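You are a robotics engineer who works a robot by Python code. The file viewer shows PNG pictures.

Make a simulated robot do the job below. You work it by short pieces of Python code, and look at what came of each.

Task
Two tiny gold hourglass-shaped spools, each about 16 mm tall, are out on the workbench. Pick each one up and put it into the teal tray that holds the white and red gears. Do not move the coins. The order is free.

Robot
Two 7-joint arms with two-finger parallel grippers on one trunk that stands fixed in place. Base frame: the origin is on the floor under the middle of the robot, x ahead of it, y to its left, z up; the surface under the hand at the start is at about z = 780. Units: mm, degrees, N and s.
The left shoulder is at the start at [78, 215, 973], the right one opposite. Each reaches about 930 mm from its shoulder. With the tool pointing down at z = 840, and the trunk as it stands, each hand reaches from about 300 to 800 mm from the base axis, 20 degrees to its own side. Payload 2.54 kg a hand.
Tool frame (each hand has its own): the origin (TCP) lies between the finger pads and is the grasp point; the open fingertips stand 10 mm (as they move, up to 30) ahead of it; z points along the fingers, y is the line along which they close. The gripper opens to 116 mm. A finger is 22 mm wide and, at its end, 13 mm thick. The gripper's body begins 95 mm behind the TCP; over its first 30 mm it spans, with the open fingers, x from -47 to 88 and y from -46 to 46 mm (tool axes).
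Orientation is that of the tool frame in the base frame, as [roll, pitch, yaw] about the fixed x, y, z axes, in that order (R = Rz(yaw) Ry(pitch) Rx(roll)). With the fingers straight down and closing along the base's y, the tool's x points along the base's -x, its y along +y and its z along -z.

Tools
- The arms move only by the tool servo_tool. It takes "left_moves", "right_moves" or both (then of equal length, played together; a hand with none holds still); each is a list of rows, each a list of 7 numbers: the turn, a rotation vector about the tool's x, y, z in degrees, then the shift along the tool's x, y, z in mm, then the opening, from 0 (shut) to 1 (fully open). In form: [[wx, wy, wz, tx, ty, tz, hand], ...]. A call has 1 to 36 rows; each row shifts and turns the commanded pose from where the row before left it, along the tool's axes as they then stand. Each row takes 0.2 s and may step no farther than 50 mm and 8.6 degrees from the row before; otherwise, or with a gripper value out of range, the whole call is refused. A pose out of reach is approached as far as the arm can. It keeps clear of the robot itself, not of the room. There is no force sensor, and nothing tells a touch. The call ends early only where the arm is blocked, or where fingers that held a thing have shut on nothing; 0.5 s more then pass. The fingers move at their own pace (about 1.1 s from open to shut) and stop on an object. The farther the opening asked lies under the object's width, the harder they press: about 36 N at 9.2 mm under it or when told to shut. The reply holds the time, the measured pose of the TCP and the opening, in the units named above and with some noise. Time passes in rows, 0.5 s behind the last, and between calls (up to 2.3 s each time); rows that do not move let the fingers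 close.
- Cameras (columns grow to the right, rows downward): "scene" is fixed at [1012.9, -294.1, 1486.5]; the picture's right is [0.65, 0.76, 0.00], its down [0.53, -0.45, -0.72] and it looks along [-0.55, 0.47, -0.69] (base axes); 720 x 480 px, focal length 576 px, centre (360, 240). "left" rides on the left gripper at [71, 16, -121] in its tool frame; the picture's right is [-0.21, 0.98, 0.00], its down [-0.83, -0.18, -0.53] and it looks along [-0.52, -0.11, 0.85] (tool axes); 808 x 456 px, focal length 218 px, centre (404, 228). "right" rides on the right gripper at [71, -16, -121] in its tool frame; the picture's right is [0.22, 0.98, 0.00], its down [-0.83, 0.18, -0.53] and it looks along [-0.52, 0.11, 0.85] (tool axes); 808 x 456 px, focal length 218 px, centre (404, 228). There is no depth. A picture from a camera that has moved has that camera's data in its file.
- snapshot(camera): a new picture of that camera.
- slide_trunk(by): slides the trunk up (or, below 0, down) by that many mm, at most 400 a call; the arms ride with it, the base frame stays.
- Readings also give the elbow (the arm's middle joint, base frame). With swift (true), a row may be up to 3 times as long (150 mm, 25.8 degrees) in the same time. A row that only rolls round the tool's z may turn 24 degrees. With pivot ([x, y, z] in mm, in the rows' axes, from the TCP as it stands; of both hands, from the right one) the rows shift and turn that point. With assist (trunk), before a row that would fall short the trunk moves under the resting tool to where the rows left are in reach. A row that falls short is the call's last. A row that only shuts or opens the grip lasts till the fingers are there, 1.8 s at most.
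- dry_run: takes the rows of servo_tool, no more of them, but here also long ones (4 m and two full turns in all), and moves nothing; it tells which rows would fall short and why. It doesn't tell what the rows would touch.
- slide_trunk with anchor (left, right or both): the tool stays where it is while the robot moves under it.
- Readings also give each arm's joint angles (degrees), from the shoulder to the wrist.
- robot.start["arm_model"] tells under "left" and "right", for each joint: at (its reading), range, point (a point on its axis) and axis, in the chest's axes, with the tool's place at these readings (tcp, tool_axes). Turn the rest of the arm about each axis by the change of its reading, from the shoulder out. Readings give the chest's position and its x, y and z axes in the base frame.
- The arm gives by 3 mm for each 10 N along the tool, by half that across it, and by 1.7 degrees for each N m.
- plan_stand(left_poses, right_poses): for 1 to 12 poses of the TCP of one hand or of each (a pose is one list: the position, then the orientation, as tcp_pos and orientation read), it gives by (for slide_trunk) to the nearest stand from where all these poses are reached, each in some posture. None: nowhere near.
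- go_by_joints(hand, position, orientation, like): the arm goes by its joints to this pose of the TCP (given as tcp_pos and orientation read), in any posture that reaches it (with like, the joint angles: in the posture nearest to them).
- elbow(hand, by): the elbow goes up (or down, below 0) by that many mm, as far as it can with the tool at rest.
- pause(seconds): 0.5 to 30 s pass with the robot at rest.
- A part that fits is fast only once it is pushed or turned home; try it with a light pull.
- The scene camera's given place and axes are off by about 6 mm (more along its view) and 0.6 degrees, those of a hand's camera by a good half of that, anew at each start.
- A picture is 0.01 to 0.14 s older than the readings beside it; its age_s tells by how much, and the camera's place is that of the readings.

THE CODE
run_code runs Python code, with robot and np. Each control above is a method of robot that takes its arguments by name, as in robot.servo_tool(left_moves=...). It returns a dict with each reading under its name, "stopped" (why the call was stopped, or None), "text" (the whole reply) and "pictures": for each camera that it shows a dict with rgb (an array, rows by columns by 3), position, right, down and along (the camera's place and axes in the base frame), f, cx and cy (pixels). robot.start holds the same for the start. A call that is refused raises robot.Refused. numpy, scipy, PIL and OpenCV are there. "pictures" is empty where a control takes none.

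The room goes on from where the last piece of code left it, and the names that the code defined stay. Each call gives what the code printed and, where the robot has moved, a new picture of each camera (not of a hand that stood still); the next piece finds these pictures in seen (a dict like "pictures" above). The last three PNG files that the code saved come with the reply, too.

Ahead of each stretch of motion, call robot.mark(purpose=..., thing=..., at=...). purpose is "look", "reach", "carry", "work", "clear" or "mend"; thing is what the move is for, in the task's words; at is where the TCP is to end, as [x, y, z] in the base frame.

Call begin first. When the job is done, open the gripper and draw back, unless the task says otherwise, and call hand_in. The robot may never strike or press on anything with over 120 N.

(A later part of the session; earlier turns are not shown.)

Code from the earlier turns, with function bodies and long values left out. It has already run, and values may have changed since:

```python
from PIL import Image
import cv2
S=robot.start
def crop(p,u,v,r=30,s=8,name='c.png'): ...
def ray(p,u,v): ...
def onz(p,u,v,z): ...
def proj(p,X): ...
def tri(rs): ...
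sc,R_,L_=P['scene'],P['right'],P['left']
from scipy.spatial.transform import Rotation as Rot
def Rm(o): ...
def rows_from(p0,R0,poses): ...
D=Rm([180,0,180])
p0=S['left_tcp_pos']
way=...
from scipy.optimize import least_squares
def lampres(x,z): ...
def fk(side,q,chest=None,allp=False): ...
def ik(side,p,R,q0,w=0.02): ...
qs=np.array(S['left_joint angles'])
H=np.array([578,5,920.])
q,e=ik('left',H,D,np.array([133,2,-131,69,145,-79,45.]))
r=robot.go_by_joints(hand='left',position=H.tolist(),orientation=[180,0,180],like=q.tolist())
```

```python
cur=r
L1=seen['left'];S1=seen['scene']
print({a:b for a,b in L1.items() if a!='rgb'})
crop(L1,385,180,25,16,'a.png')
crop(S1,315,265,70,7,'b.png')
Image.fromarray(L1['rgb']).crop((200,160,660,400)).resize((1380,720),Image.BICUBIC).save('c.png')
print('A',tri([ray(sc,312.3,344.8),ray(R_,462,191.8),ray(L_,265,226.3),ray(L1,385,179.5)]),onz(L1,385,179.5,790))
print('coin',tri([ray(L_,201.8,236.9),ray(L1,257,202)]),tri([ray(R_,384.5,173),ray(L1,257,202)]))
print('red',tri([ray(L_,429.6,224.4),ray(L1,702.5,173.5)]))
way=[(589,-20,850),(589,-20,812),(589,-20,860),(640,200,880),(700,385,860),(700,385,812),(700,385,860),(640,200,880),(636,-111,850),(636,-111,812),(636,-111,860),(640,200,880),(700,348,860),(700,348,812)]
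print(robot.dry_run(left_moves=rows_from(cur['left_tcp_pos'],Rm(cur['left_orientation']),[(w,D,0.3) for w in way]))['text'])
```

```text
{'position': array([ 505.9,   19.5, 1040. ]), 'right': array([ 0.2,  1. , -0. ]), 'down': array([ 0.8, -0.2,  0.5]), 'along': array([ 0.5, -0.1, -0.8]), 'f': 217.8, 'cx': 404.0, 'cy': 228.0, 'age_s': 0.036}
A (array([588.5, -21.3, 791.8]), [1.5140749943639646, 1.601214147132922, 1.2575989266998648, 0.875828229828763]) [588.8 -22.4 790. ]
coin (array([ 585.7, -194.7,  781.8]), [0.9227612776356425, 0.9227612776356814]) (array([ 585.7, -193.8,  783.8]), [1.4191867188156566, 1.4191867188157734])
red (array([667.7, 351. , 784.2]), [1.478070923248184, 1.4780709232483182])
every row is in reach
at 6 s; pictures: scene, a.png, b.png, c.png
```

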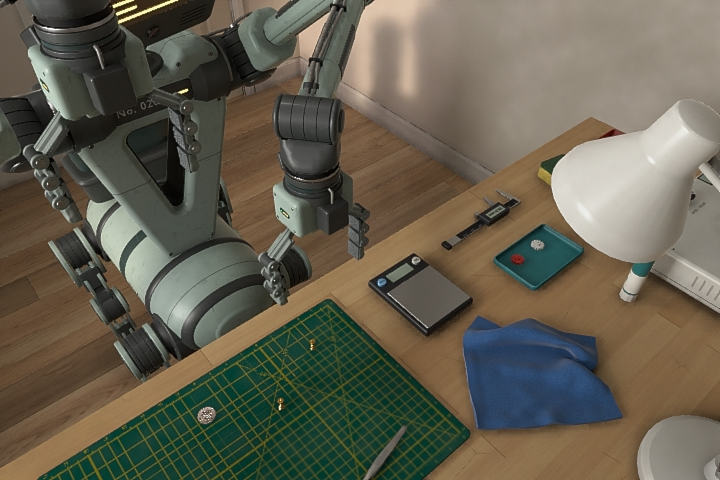

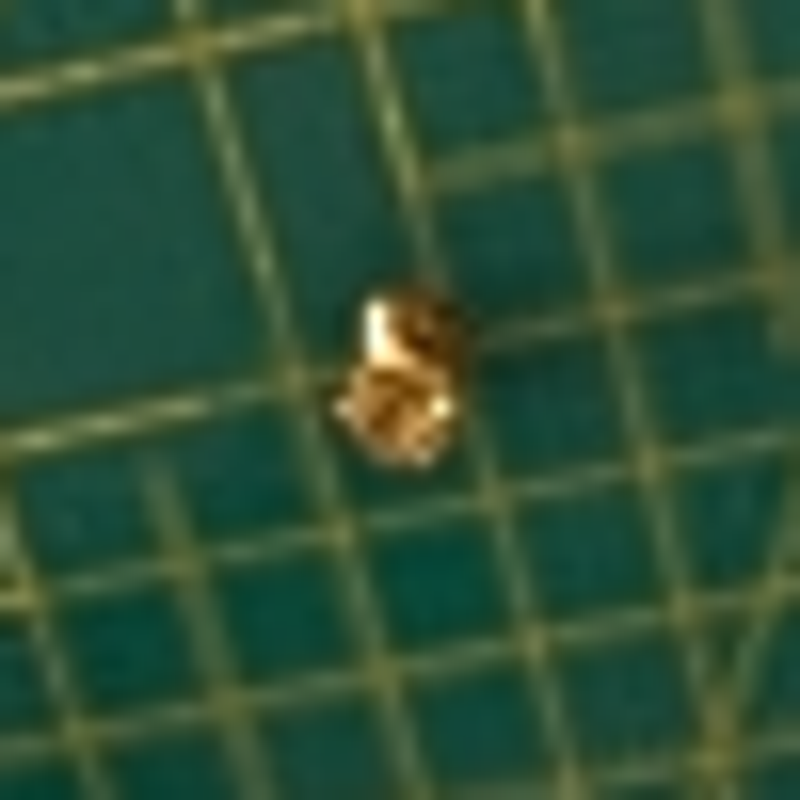

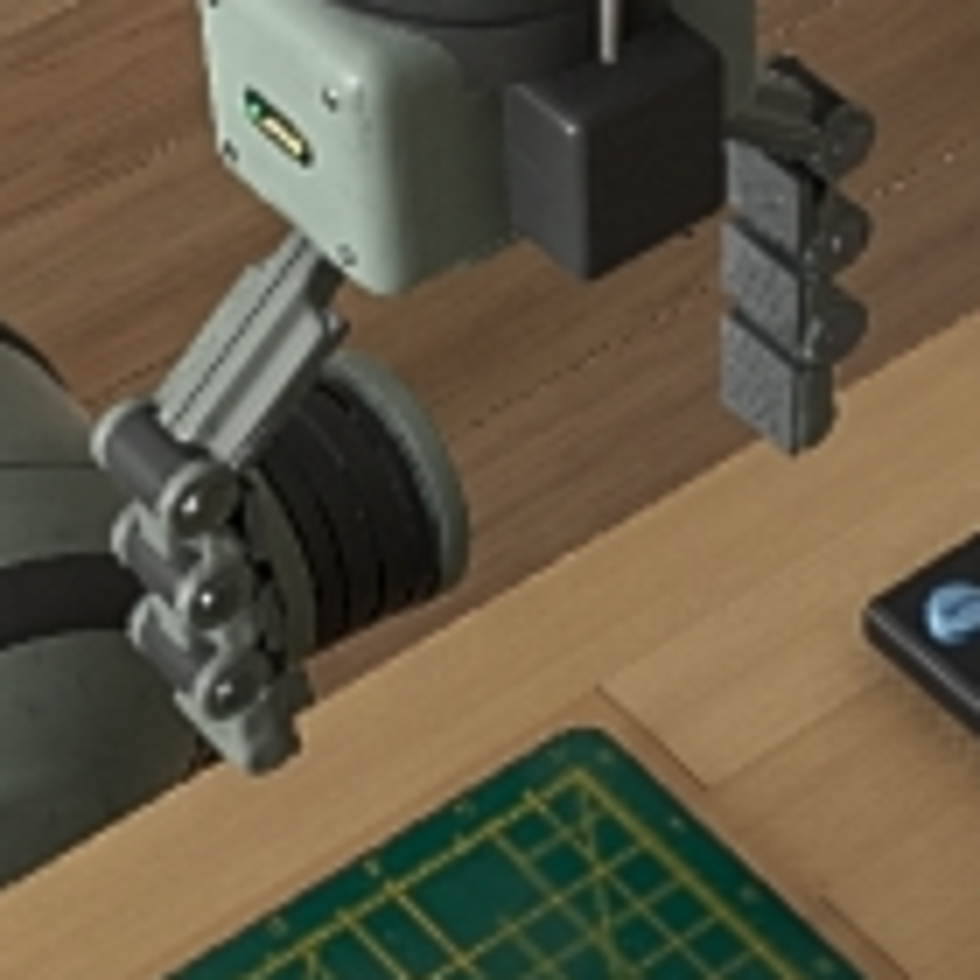

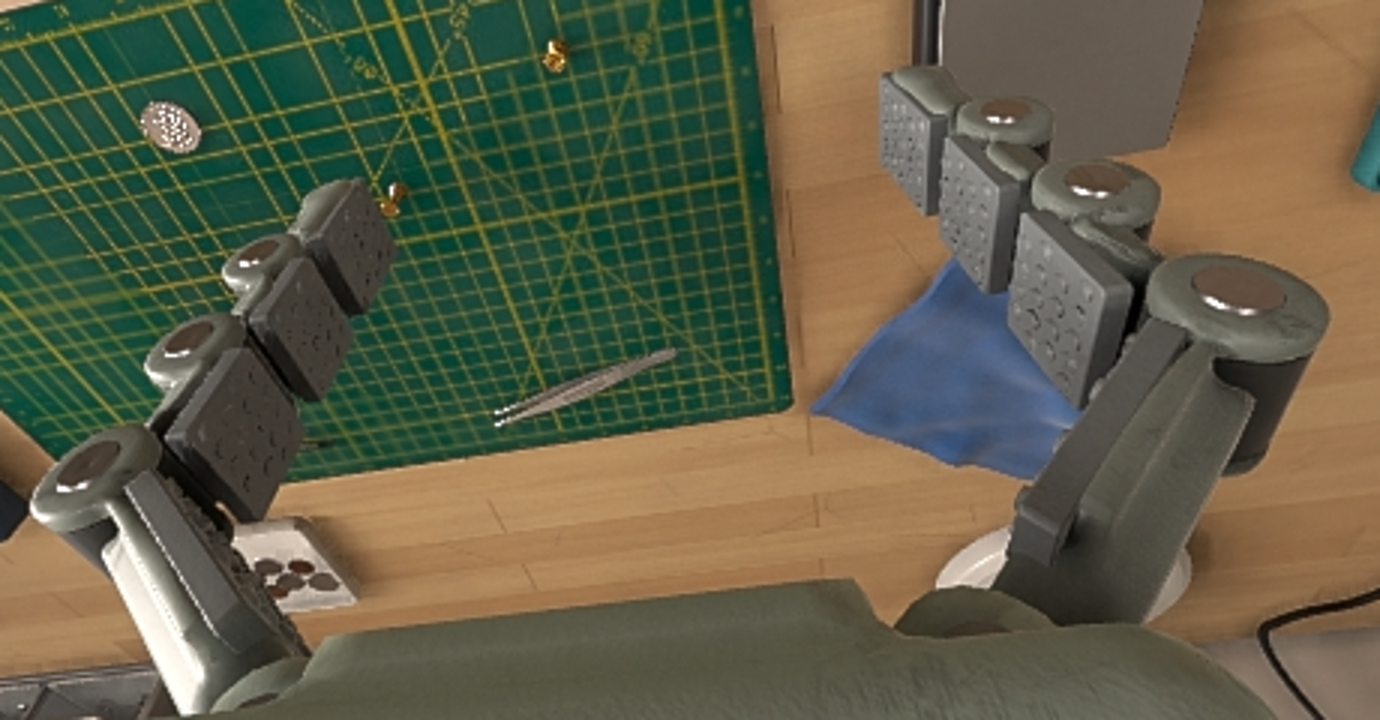

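```python
from scipy.interpolate import CubicSpline, PchipInterpolator
W=116.
def path(pts,n,g0,g1=None,R1=None,gfrac=(0,1),smooth=25.):
    """eased path from the present pose through corner-rounded points"""
    g1=g0 if g1 is None else g1
    p=np.array(cur['left_tcp_pos'],float);Ra=Rm(cur['left_orientation']);R1=D if R1 is None else R1
    Q=[p]+[np.array(x,float) for x in pts]
    dense=[Q[0]]
    for i in range(1,len(Q)-1):
        a,b,c=Q[i-1],Q[i],Q[i+1]
        la,lc=np.linalg.norm(b-a),np.linalg.norm(c-b)
        A=b+(a-b)*0.5;C=b+(c-b)*0.5
        if min(la,lc)<80:
            A=b+(a-b)/la*min(la/2,2*smooth);C=b+(c-b)/lc*min(lc/2,2*smooth)
        for t in np.linspace(0,1,20): dense.append((1-t)**2*A+2*t*(1-t)*b+t*t*C)
    dense.append(Q[-1]);dense=np.array(dense)
    s=np.r_[0,np.cumsum(np.linalg.norm(np.diff(dense,axis=0),axis=1)+1e-9)]
    w=Rot.from_matrix(Ra.T@R1).as_rotvec();out=[]
    for k in range(1,n+1):
        t=k/n;e=t*t*(3-2*t)
        x=np.array([np.interp(e*s[-1],s,dense[:,j]) for j in range(3)])
        gt=np.clip((t-gfrac[0])/(gfrac[1]-gfrac[0]),0,1)
        out.append((x,Ra@Rot.from_rotvec(w*e).as_matrix(),(g0+(g1-g0)*gt)/W))
    return out
def rows(poses): return rows_from(cur['left_tcp_pos'],Rm(cur['left_orientation']),poses)
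def go(poses):
    global cur
    cur=robot.servo_tool(left_moves=rows(poses))
    print(cur['stopped'],cur['t'],cur['left_tcp_pos'],cur['left_orientation'],cur['left_grip_width'],cur['left_joint angles'],cur['chest position'],cur['right_tcp_pos'])
    return cur
c1=cur
go(path([(588.5,-22,845)],8,116,28,gfrac=(0,0.6)))
c2=cur
```

```text
None 7.9 [590.0, -21.0, 844.0] [179.9, -0.2, 179.8] 28.5 [122.5, 6.2, -122.8, 74.7, 130.0, -75.5, 53.3] [47.5, 0.1, 973.2] [504.2, -170.5, 1111.4]
at 8 s; pictures: scene, left
```

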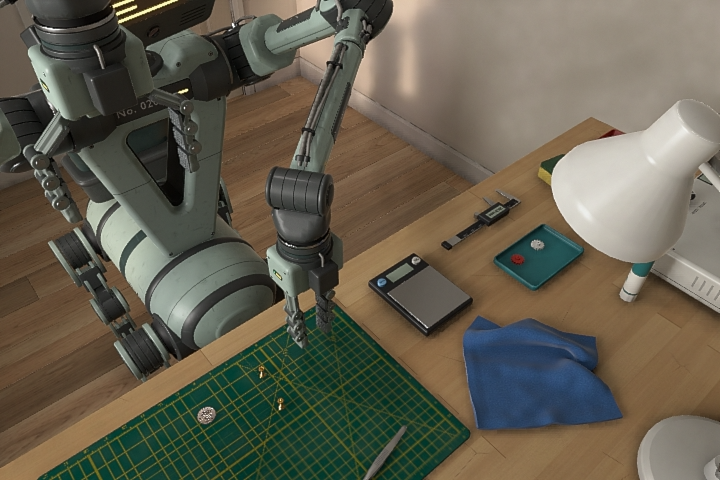

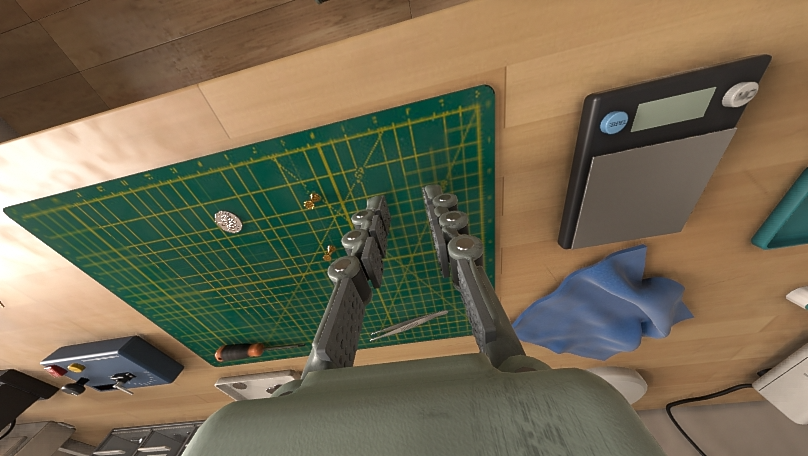

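```python
L2=seen['left'];S2=seen['scene']
R2=robot.snapshot(camera='right')['pictures']['right']
L2b=robot.snapshot(camera='left')['pictures']['left']
S2b=robot.snapshot(camera='scene')['pictures']['scene']
Image.fromarray(L2b['rgb']).crop((290,160,470,280)).resize((1440,960),Image.BICUBIC).save('a.png')
Image.fromarray(S2b['rgb']).crop((240,300,360,420)).resize((960,960),Image.BICUBIC).save('b.png')
Image.fromarray(R2['rgb']).crop((370,150,550,270)).resize((1440,960),Image.BICUBIC).save('c.png')
```

```text
at 8 s; pictures: a.png, b.png, c.png
```

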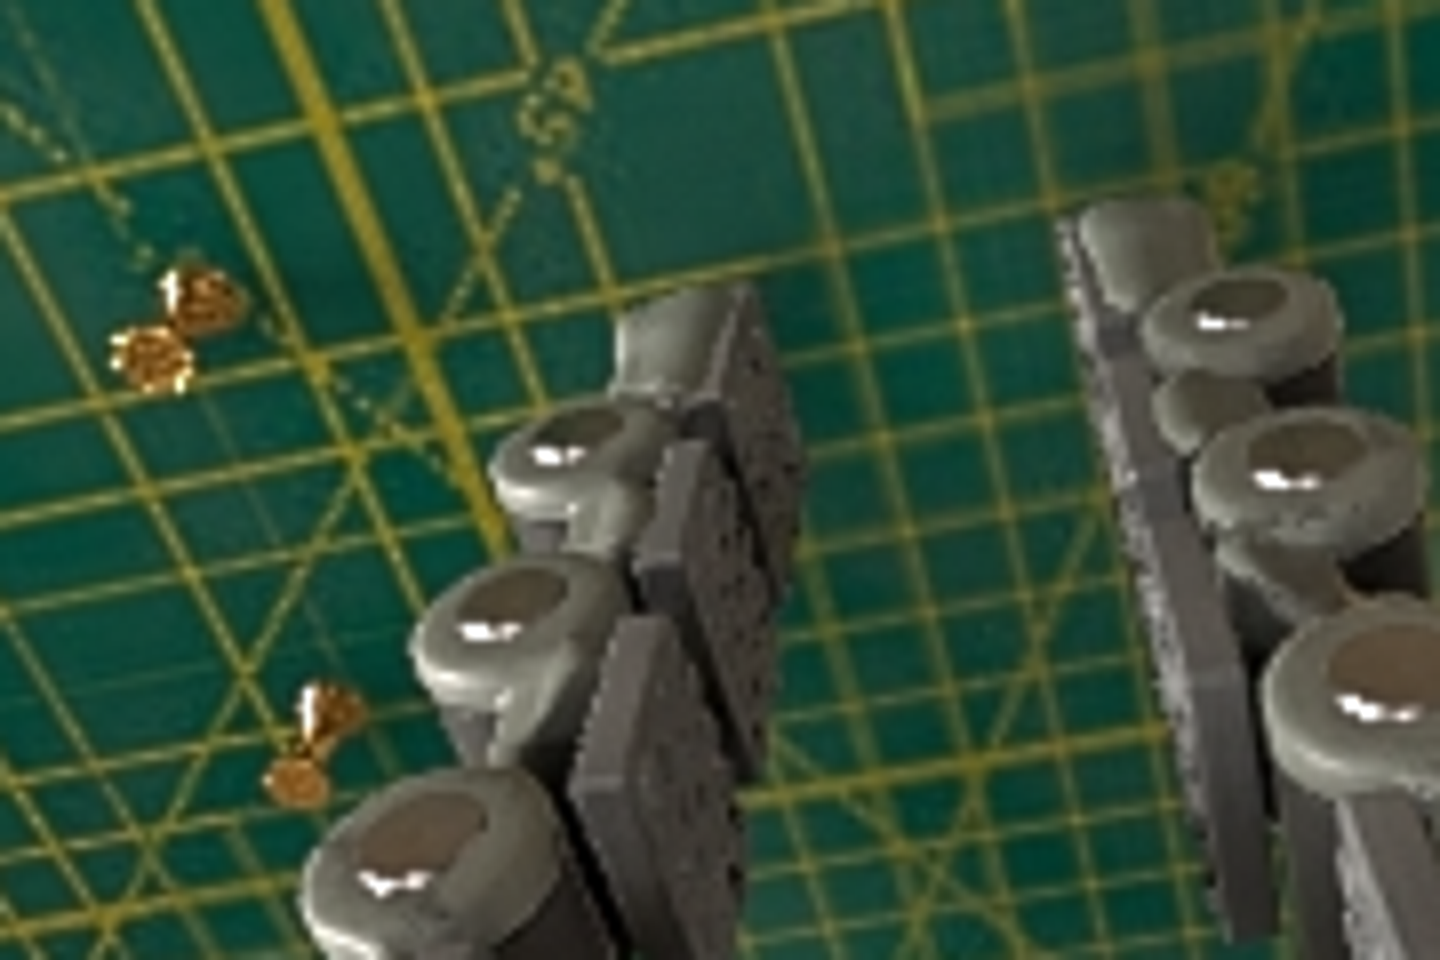

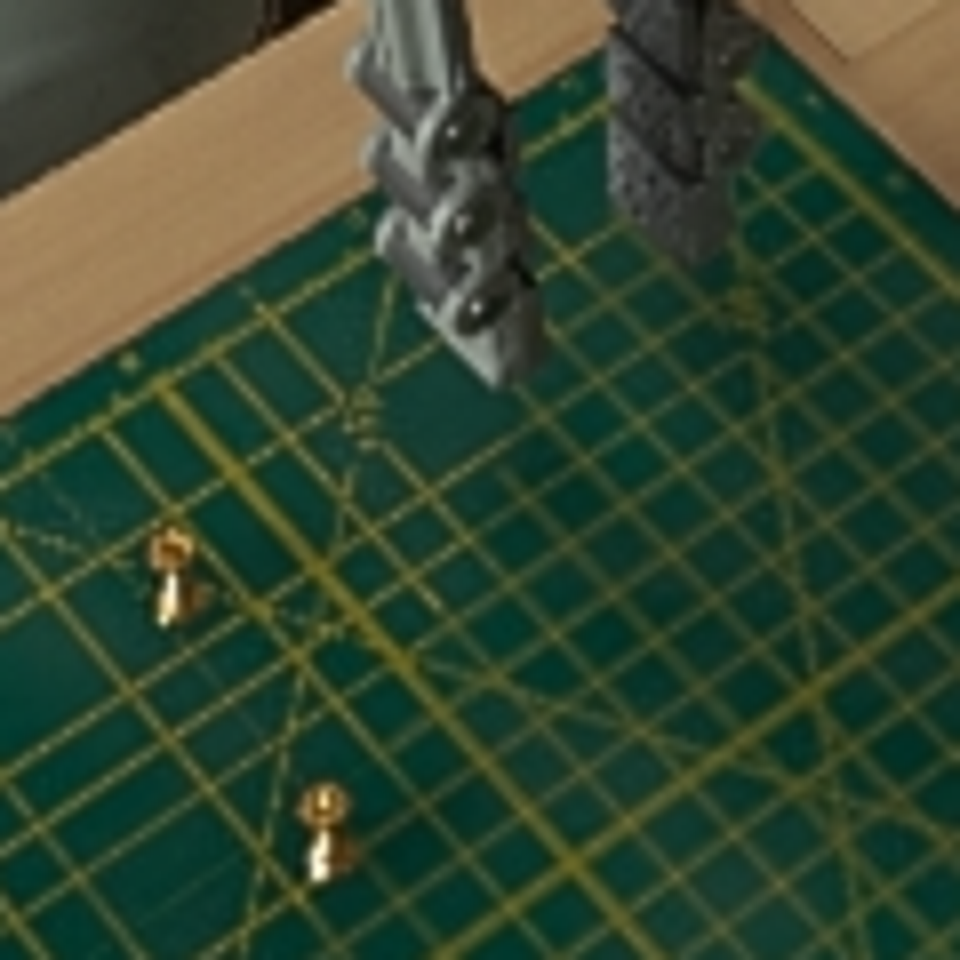

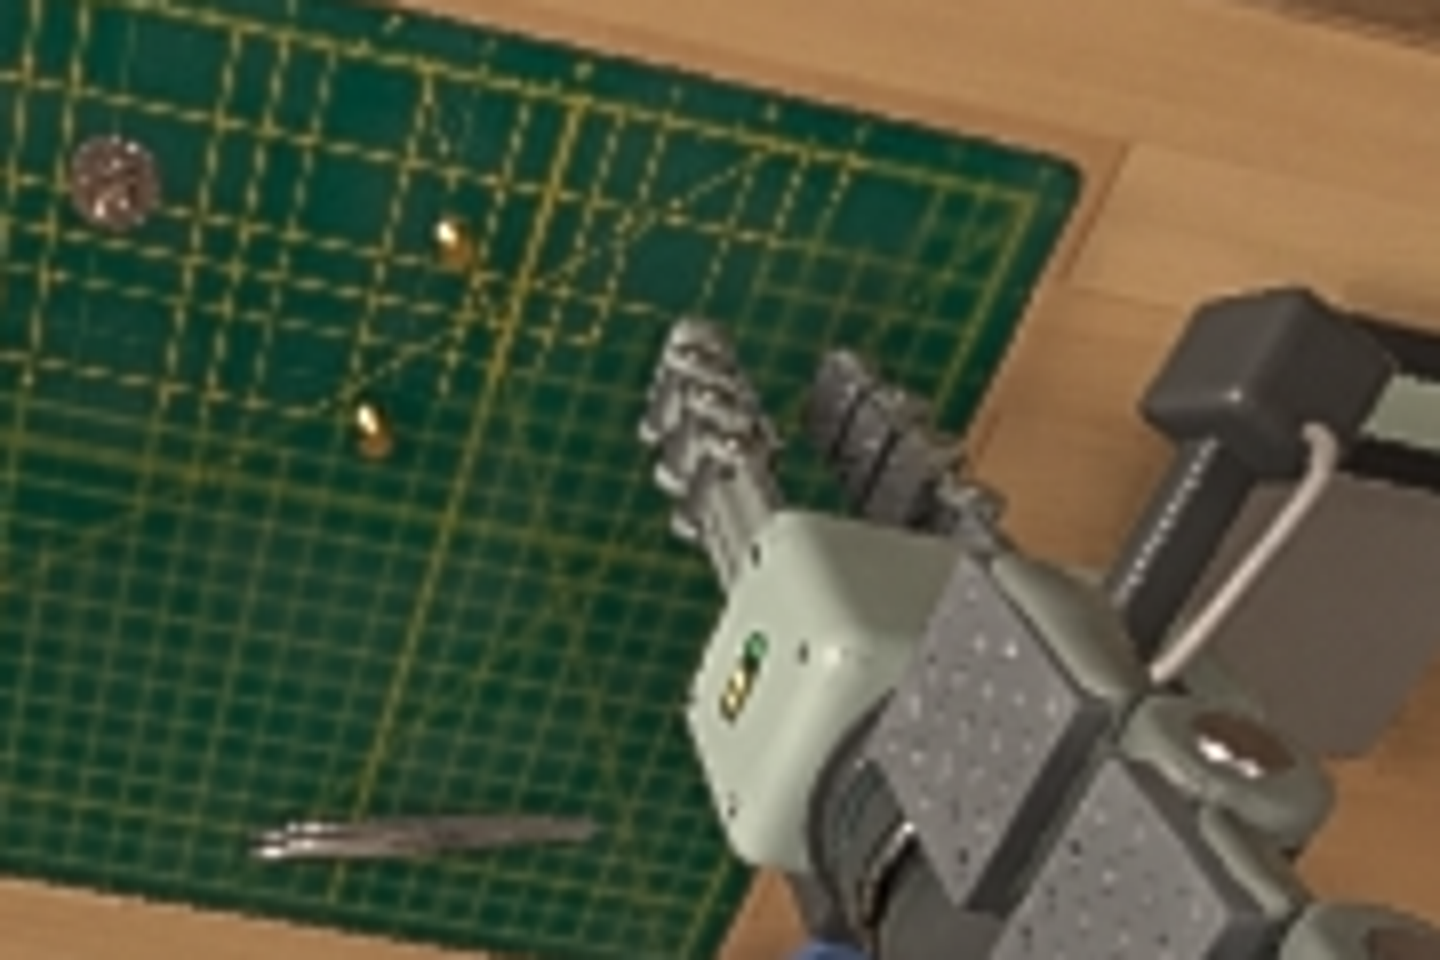

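```python
np.set_printoptions(precision=2)
def ortho(p,z=782,x0=520,x1=850,y0=-440,y1=80,s=2):
    X,Y=np.meshgrid(np.arange(x0,x1,1/s),np.arange(y0,y1,1/s),indexing='ij')
    d=np.stack([X,Y,np.full_like(X,z)],-1)-np.array(p['position'])
    zz=d@np.array(p['along'])
    u=p['cx']+p['f']*(d@np.array(p['right']))/zz-0.5; v=p['cy']+p['f']*(d@np.array(p['down']))/zz-0.5
    return cv2.remap(p['rgb'],u.astype(np.float32),v.astype(np.float32),cv2.INTER_CUBIC)
views={'L1':L1,'L0':L_,'L2':L2b,'sc':sc,'R':R_}
O={k:ortho(p) for k,p in views.items()}
def feat(im):
    g=im[...,0].astype(np.float32); return cv2.GaussianBlur(g,(0,0),2.5)-cv2.GaussianBlur(g,(0,0),10)
F={k:feat(o) for k,o in O.items()}
obs=[]
h=36;m=12
for i in range(70,600,40):
    for j in range(70,980,40):
        T=F['L1'][i-h:i+h+1,j-h:j+h+1]
        o=O['L1'][i-h:i+h+1,j-h:j+h+1].astype(int)
        if ((o[...,1]>=o[...,0]-12)&(o[...,1]>o[...,2]+5)).mean()<0.93: continue
        X=np.array([520+i/2,-440+j/2,782])
        for k in ['L0','L2','sc','R']:
            c=cv2.matchTemplate(F[k][i-h-m:i+h+m+1,j-h-m:j+h+m+1],T,cv2.TM_CCOEFF_NORMED)
            a,b=np.unravel_index(c.argmax(),c.shape)
            if c.max()<0.75 or a in(0,2*m) or b in (0,2*m): continue
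            da=0.5*(c[a-1,b]-c[a+1,b])/(c[a-1,b]-2*c[a,b]+c[a+1,b]);db=0.5*(c[a,b-1]-c[a,b+1])/(c[a,b-1]-2*c[a,b]+c[a,b+1])
            obs.append((k,proj(L1,X),proj(views[k],X+[(a+da-m)/2,(b+db-m)/2,0])))
print({k:sum(o[0]==k for o in obs) for k in views})
def corr(p,x):
    A=np.array([p['right'],p['down'],p['along']]).T
    B=A@Rot.from_rotvec(x[3:6],degrees=True).as_matrix()
    q=dict(p);q['position']=np.array(p['position'])+A@x[:3];q['right'],q['down'],q['along']=B.T
    return q
def res(x):
    C={k:corr(p,x[0:6] if k[0]=='L' else x[6:12] if k=='sc' else x[12:18]) for k,p in views.items()}
    out=[]
    for k,a,b in obs: out+=list((proj(C[k],onz(C['L1'],*a,x[18]))-b)/0.4)
    return np.r_[out,x[:3]/2.5,x[3:6]/.3,x[6:9]/5,x[9:12]/.5,x[12:15]/2.5,x[15:18]/.3]
s=least_squares(res,np.r_[np.zeros(18),782],loss='soft_l1')
cal=s.x;print(cal,np.sqrt(np.mean(s.fun[:-18]**2))*.4,np.sqrt(np.diag(np.linalg.inv(s.jac.T@s.jac))))
cL=lambda p:corr(p,cal[:6]);cS=lambda p:corr(p,cal[6:12]);cR=lambda p:corr(p,cal[12:18])
l=lambda a,b:(290+a/8,160+b/8); s_=lambda a,b:(240+a/8,300+b/8); r_=lambda a,b:(370+a/8,150+b/8)
print('A top',tri([ray(cL(L2b),*l(153,359)),ray(cS(S2b),*s_(172,548))]))
print('B top',tri([ray(cL(L2b),*l(297,782)),ray(cS(S2b),*s_(324,802))]))
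print('A base',onz(cL(L2b),*l(205,297),cal[18]),'B base',onz(cL(L2b),*l(335,706),cal[18]))
print('tip L near',tri([ray(cL(L2b),*l(1056,220)),ray(cS(S2b),*s_(612,205)),ray(cR(R2),*r_(826,350))]))
for z in (812,814,816,818): print(z,onz(cL(L2b),*l(1056,220),z),onz(cL(L2b),*l(754,282),z),onz(cL(L2b),*l(806,470),z),onz(cS(S2b),*s_(695,272),z))
```

```text
{'L1': 0, 'L0': 116, 'L2': 135, 'sc': 132, 'R': 173}
[  2.97   0.26  -4.06  -0.29  -0.07   0.36   3.3    6.1   -1.71   0.4   -0.14  -0.15   2.37  -2.97  -5.98  -0.31  -0.13   0.39 783.22] 0.3212937316013039 [2.92 2.07 4.53 0.03 0.01 0.03 3.32 4.34 2.48 0.1  0.11 0.06 2.86 2.38 4.48 0.12 0.12 0.05 4.06]
A top (array([ 579.61, -100.13,  798.66]), [0.32729066212873187, 0.32729066212881053])
B top (array([ 638.01, -108.74,  798.85]), [0.11301706082748612, 0.11301706082749602])
A base [579.64 -99.39 783.22] B base [ 638.26 -108.23  783.22]
tip L near (array([579.68,  -2.77, 814.1 ]), [0.31663114558617156, 0.15680270761695167, 0.3478981916865287])
812 [580.47  -2.46 812.  ] [580.18 -32.03 812.  ] [601.57 -32.46 812.  ] [599.97   0.31 812.  ]
814 [579.65  -2.46 814.  ] [579.36 -31.65 814.  ] [600.47 -32.08 814.  ] [601.22  -0.57 814.  ]
816 [578.83  -2.46 816.  ] [578.54 -31.27 816.  ] [599.38 -31.69 816.  ] [602.47  -1.45 816.  ]
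818 [578.    -2.46 818.  ] [577.72 -30.89 818.  ] [598.28 -31.31 818.  ] [603.72  -2.33 818.  ]
at 8 s; pictures: none, as the robot has not moved
```

```python
A=np.array([579.6,-103.7,816.5])
robot.mark(purpose='reach',thing='first gold spool',at=A.tolist())
ps=path([(A[0],A[1],846),A],12,28,smooth=7)
for p in ps: print(p[0])
print(robot.dry_run(left_moves=rows(ps))['text'])
go(ps);c3=cur
```

```text
[589.74 -23.1  844.05]
[589.01 -28.89 844.19]
[587.91 -37.65 844.4 ]
[586.53 -48.63 844.67]
[584.96 -61.09 844.97]
[583.3  -74.29 845.29]
[581.64 -87.49 845.61]
[580.14 -99.42 843.11]
[ 579.6  -103.67  833.29]
[ 579.6  -103.7   824.46]
[ 579.6  -103.7   818.61]
[ 579.6 -103.7  816.5]
every row is in reach
None 10.6 [578.6, -105.1, 814.9] [179.9, 0.0, -179.6] 28.5 [118.3, -5.3, -121.7, 66.1, 131.1, -74.7, 57.8] [48.2, 0.4, 974.0] [504.2, -170.5, 1111.5]
at 11 s; pictures: scene, left
```

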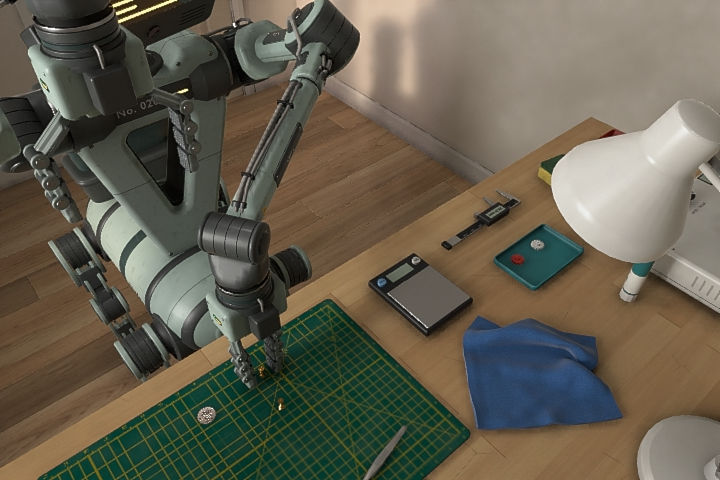

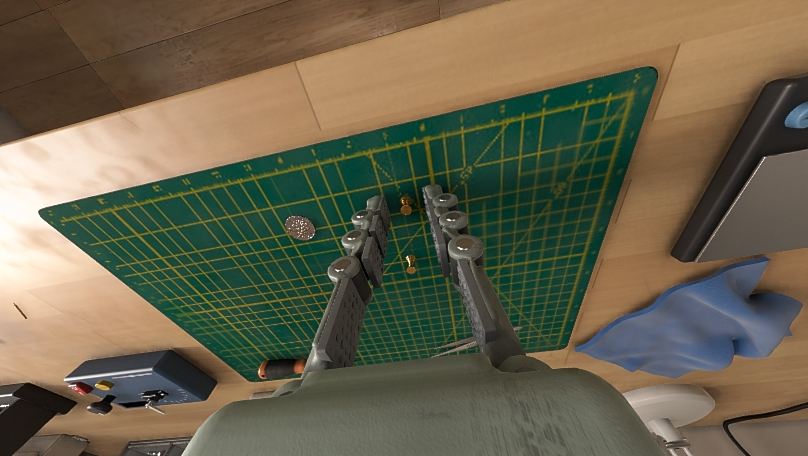

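```python
L3=seen['left'];S3=seen['scene']
def zoomL(p,name='a.png'): Image.fromarray(p['rgb']).crop((360,170,460,280)).resize((1000,1100),Image.BICUBIC).save(name)
zoomL(L3)
crop(S3,265,375,45,10,'b.png')
for X in [(579.6,-99.8,799),(579.6,-99.8,783.2),(638.1,-108.5,799)]: print((proj(cL(L3),X)-[360,170])*10)
```

```text
[482.1  387.41]
[478.08 294.65]
[520.46 989.54]
at 11 s; pictures: a.png, b.png
```

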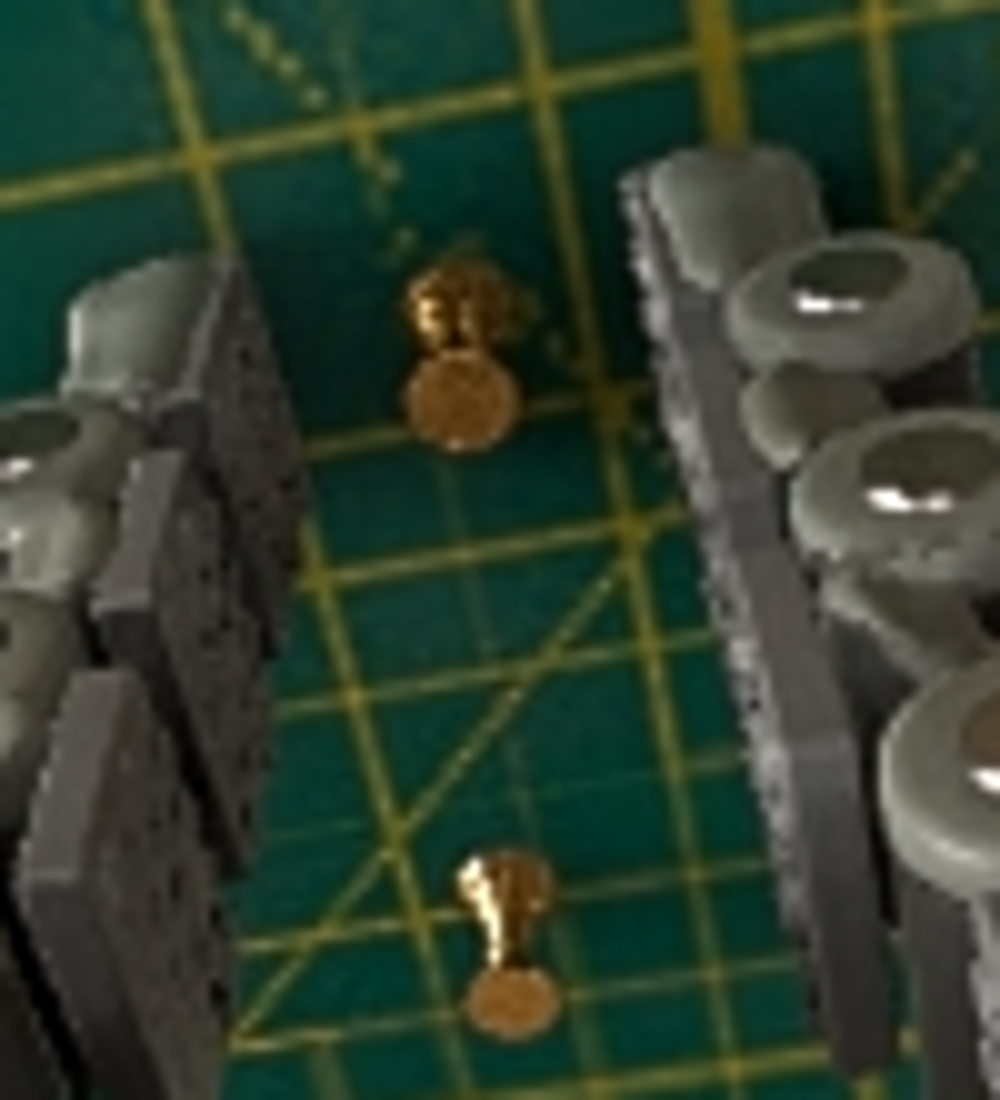

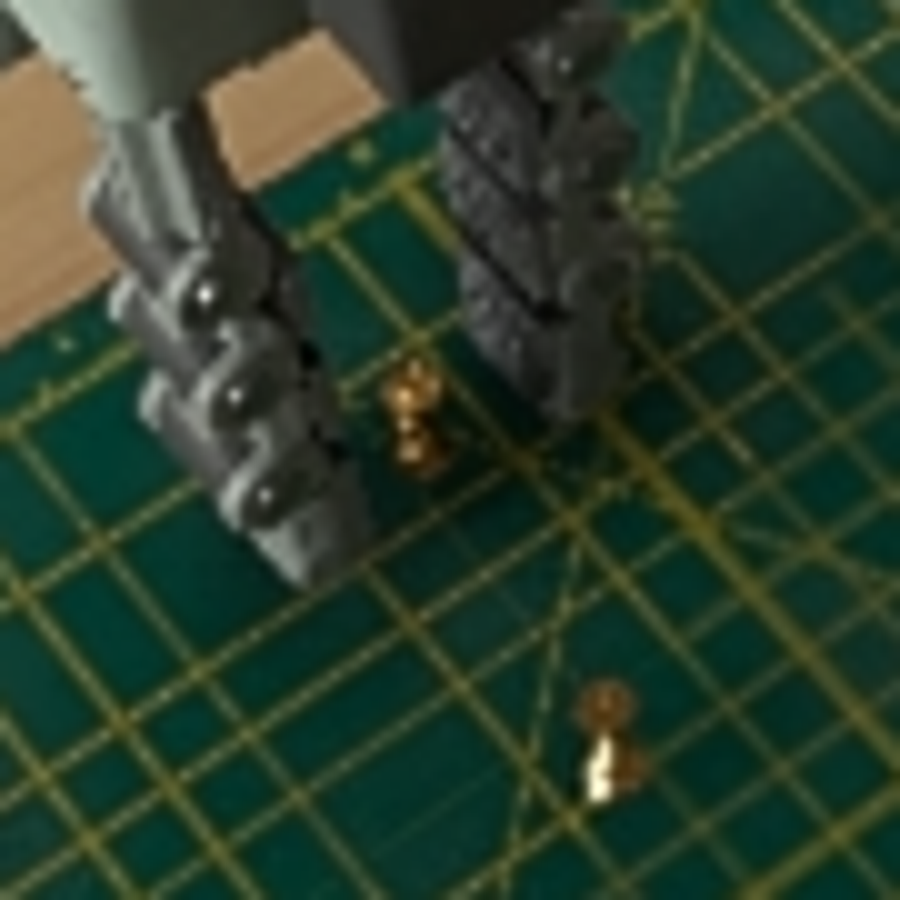

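```python
cur=robot.servo_tool(left_moves=[[0,0,0,0,0,0,3/W]]);c4=cur
print(cur['text'])
zoomL(cur['pictures']['left'])
crop(cur['pictures']['scene'],538,257,55,8,'b.png')
for nm,a,b in [('c1',(494.5,260),(395+150/8,180+300/8)),('c2',(543,224.5),(395+632/8,180+207/8)),('c3',(583,250),(395+648/8,180+464/8)),('c4',(534,287),(395+203/8,180+541/8))]:
    print(nm,tri([ray(cS(sc),*a),ray(cL(L_),*b)]))
print('white',tri([ray(cS(sc),537.5,244.8),ray(cR(R_),605.2,250.7),ray(cL(L_),453,219.8),ray(cL(L1),756.5,163.5)]))
print('red',tri([ray(cS(sc),517.5,259),ray(cR(R_),586.5,247.3),ray(cL(L_),429.6,224.4),ray(cL(L1),702.5,173.5)]))
```

```text
t: 11.6
left_tcp_pos: [579.4, -104.6, 818.1]
left_orientation: [-179.7, 0.3, -179.7]
left_grip_width: 7.4
left_joint angles: [118.4, -5.0, -121.6, 66.5, 130.9, -74.3, 58.0]
left_elbow: [386.8, 167.9, 1130.6]
right_tcp_pos: [504.1, -170.5, 1111.5]
right_orientation: [179.8, 0.1, 180.0]
right_grip_width: 115.9
right_joint angles: [136.3, 32.7, -98.3, 76.2, -54.8, 115.0, -131.2]
right_elbow: [291.5, -388.2, 1191.8]
left joints allow a turn about the tool's z of: [230.0, -130.0]
trunk travel left (down, up): [-210.0, 80.0]
chest position: [48.2, 0.4, 974.0]
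chest axes: [[1.0, 0.0, 0.0], [0.0, 1.0, 0.0], [0.0, 0.0, 1.0]]
Traceback (most recent call last):
  File "code14", line 4, in <module>
    zoomL(cur['pictures']['left'])
          ~~~~~~~~~~~~~~~^^^^^^^^
KeyError: 'left'
at 12 s; pictures: scene, left
```

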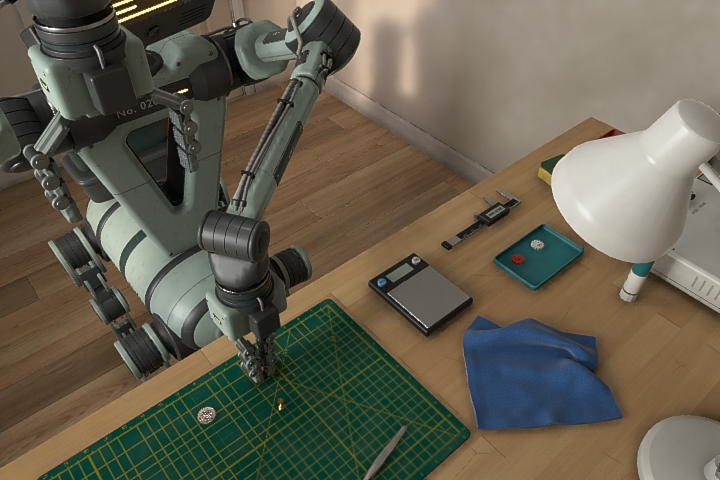

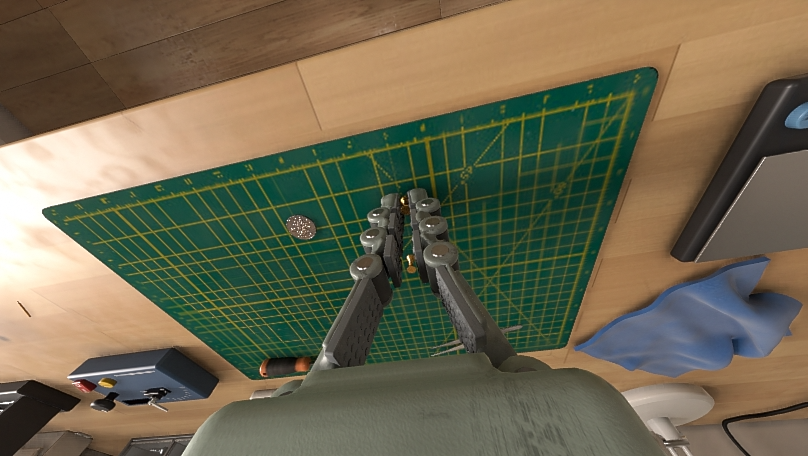

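```python
L4=seen['left'];S4=seen['scene']
zoomL(L4)
crop(S4,265,375,45,10,'c.png')
crop(S4,538,257,55,8,'b.png')
print(L3['position'],L4['position'],L2b['position'])
x=robot.snapshot(camera='left');print(x['text'],x['pictures']['left']['position'])
for nm,a,b in [('c1',(494.5,260),(395+150/8,180+300/8)),('c2',(543,224.5),(395+632/8,180+207/8)),('c3',(583,250),(395+648/8,180+464/8)),('c4',(534,287),(395+203/8,180+541/8))]:
    print(nm,tri([ray(cS(sc),*a),ray(cL(L_),*b)]))
print('white',tri([ray(cS(sc),537.5,244.8),ray(cR(R_),605.2,250.7),ray(cL(L_),453,219.8),ray(cL(L1),756.5,163.5)]))
print('red',tri([ray(cS(sc),517.5,259),ray(cR(R_),586.5,247.3),ray(cL(L_),429.6,224.4),ray(cL(L1),702.5,173.5)]))
```

```text
[508.5 -91.  936.5] [508.5 -89.9 936.7] [517.6  -5.8 964.1]
taken [508.5 -89.9 936.7]
c1 (array([646.15, 321.75, 787.62]), [1.397972306534332, 1.397972306534244])
c2 (array([645.68, 457.56, 788.88]), [0.8162039069922662, 0.8162039069922901])
c3 (array([731.88, 455.78, 790.95]), [1.0135544857461318, 1.0135544857459826])
c4 (array([730.2 , 319.99, 792.42]), [0.21166854487448122, 0.21166854487456369])
white (array([670.31, 408.77, 788.07]), [1.1004961982300392, 0.25790552676520406, 1.0589041682548508, 1.5229654995310755])
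red (array([670.27, 353.86, 788.  ]), [0.6908731468133525, 0.45469221647287894, 1.0573834804161102, 1.5160853646268333])
at 12 s; pictures: a.png, c.png, b.png
```

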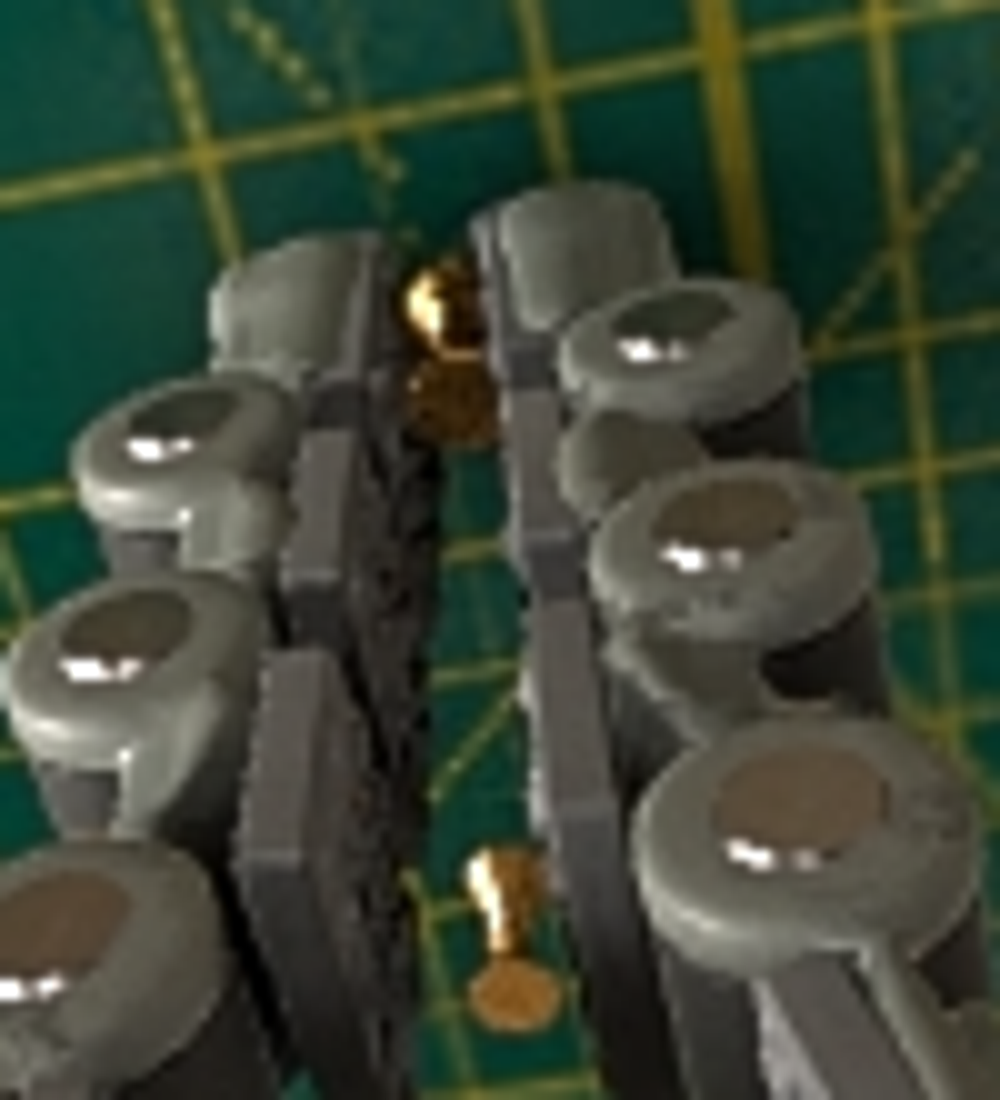

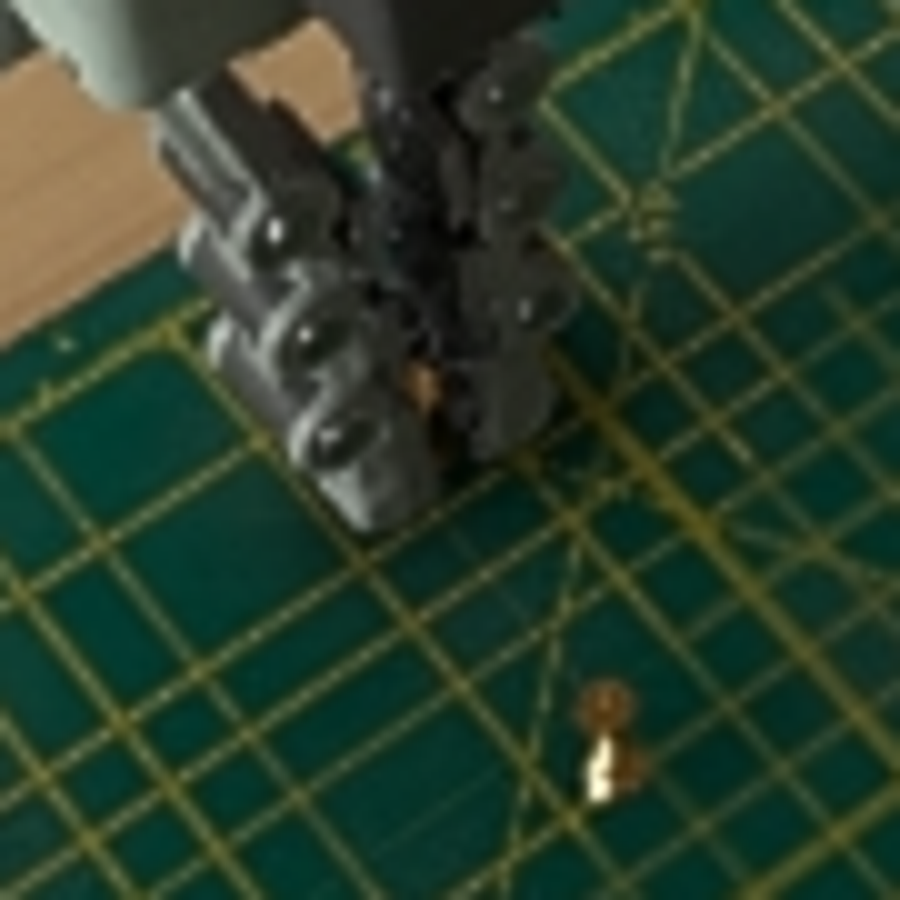

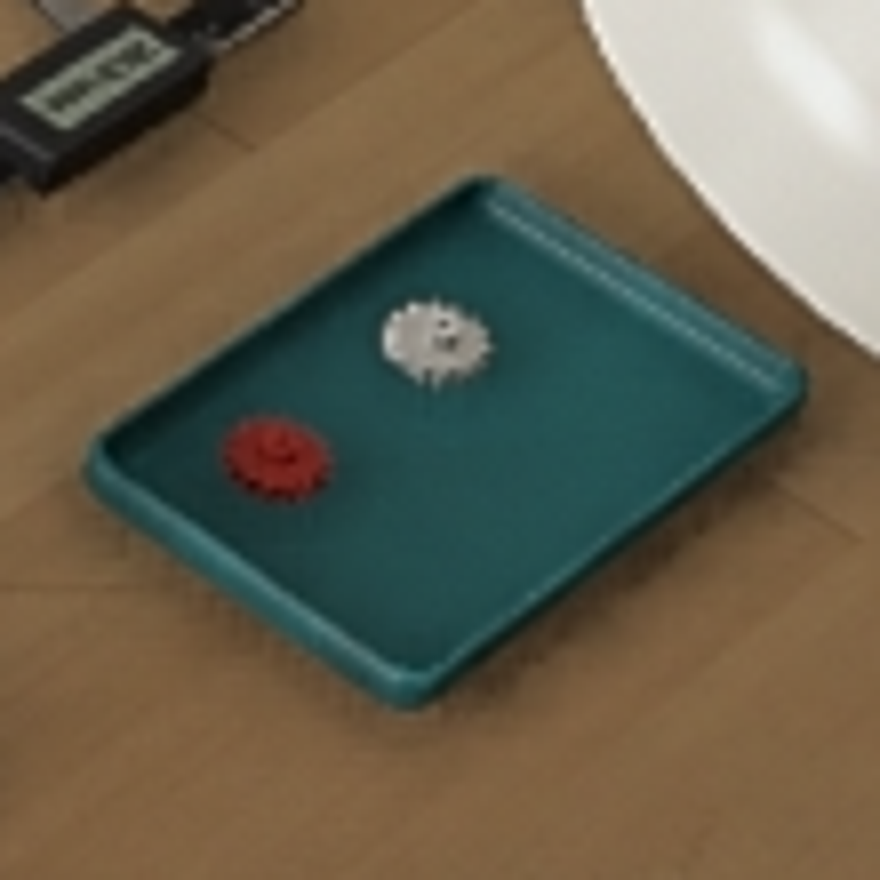

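```python
for c in (c1,c2,c3,c4):
    T,Aq=fk('left',c['left_joint angles'],c['chest position']);print(T,Rot.from_matrix(Aq).as_euler('xyz',degrees=True),c['left_tcp_pos'])
cur=dict(cur);cur['left_tcp_pos']=[579.1,-104.8,816.4];cur['left_orientation']=[-179.9,0.15,-179.7]
robot.mark(purpose='carry',thing='first gold spool',at=[701,397,817])
ps=path([(579.1,-104.8,875),(620,220,878),(701,397,868),(701,397,842)],22,3,smooth=15)
print(max(np.linalg.norm(r[3:6]) for r in rows(ps)))
d=robot.dry_run(left_moves=rows(ps))['text'];print(d)
if 'every row' in d: go(ps);c5=cur
```

```text
[576.67   4.35 919.92] [-179.99   -0.01  179.8 ] [577.5, 4.4, 921.0]
[588.17 -21.06 843.52] [179.84  -0.03 179.79] [590.0, -21.0, 844.0]
[ 579.7  -104.31  816.51] [ 179.88   -0.04 -179.6 ] [578.6, -105.1, 814.9]
[ 580.19 -104.    817.05] [-179.83    0.22 -179.52] [579.4, -104.6, 818.1]
39.926916185555456
every row is in reach
None 16.4 [699.8, 399.2, 842.8] [179.8, 0.0, 179.9] 7.4 [111.4, 34.2, -123.5, 42.5, 116.9, -89.5, 2.9] [47.1, 0.5, 972.5] [504.0, -170.5, 1111.6]
at 16 s; pictures: scene, left
```

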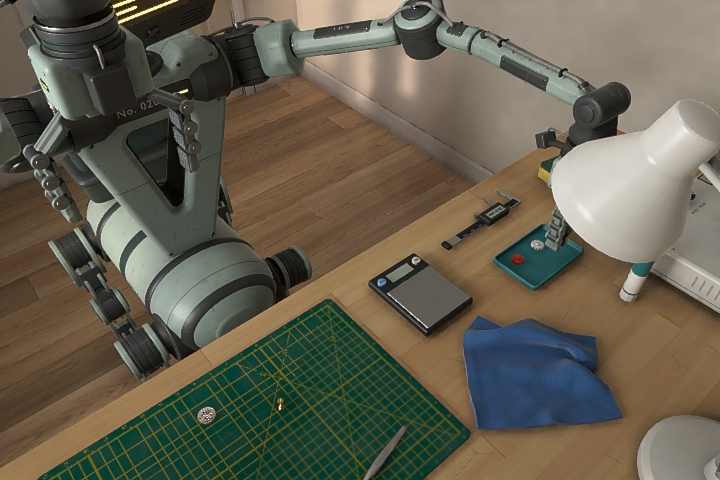

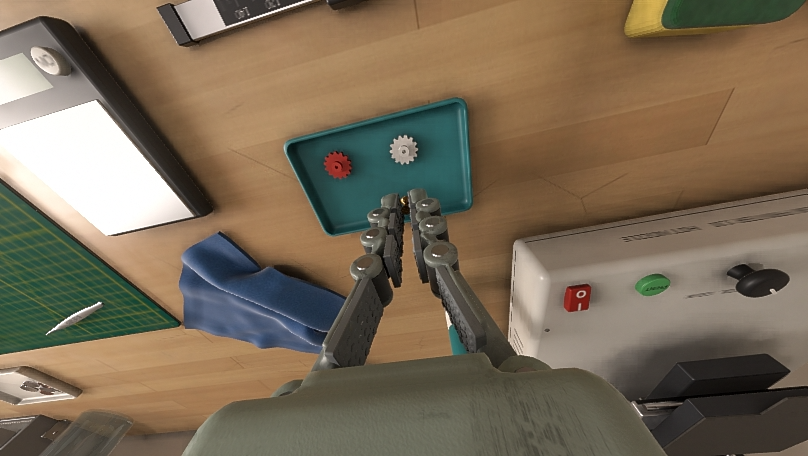

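```python
L5=seen['left'];S5=seen['scene']
print(L5['position'],fk('left',c5['left_joint angles'],c5['chest position'])[0])
Image.fromarray(L5['rgb']).crop((275,85,485,245)).resize((1470,1120),Image.BICUBIC).save('a.png')
Image.fromarray(L1['rgb']).crop((640,125,808,235)).resize((1344,880),Image.BICUBIC).save('b.png')
def sweep(p,q,box,zs=np.arange(774,798,0.5),hp=6):
    out=[]
    for z in zs:
        f=[]
        for v in (p,q):
            g=ortho(v,z,*box,s=2)[...,0].astype(np.float32);g=cv2.GaussianBlur(g,(0,0),1.5)-cv2.GaussianBlur(g,(0,0),hp);f.append(g.ravel())
        out.append(np.corrcoef(*f)[0,1])
    return zs[np.argmax(out)],round(max(out),2)
for nm,box in [('white',(655,686,392,425)),('red',(655,686,337,370)),('wood',(600,680,230,310)),('wood2',(590,635,250,450)),('mat',(690,790,-90,60))]:
    print(nm,sweep(cL(L5),cL(L1),box),sweep(cL(L5),cS(sc),box),sweep(cL(L5),cL(L_),box))
```

```text
[629.  413.3 963.1] [699.84 399.77 842.28]
white (np.float64(791.0), np.float64(0.3)) (np.float64(786.0), np.float64(0.36)) (np.float64(794.5), np.float64(0.43))
red (np.float64(790.0), np.float64(0.45)) (np.float64(787.5), np.float64(0.35)) (np.float64(794.0), np.float64(0.47))
wood (np.float64(789.0), np.float64(0.28)) (np.float64(787.5), np.float64(0.36)) (np.float64(787.0), np.float64(0.34))
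wood2 (np.float64(784.0), np.float64(0.13)) (np.float64(774.5), np.float64(0.61)) (np.float64(786.0), np.float64(0.74))
mat (np.float64(789.5), np.float64(0.32)) (np.float64(779.0), np.float64(0.46)) (np.float64(780.0), np.float64(0.13))
at 16 s; pictures: a.png, b.png
```

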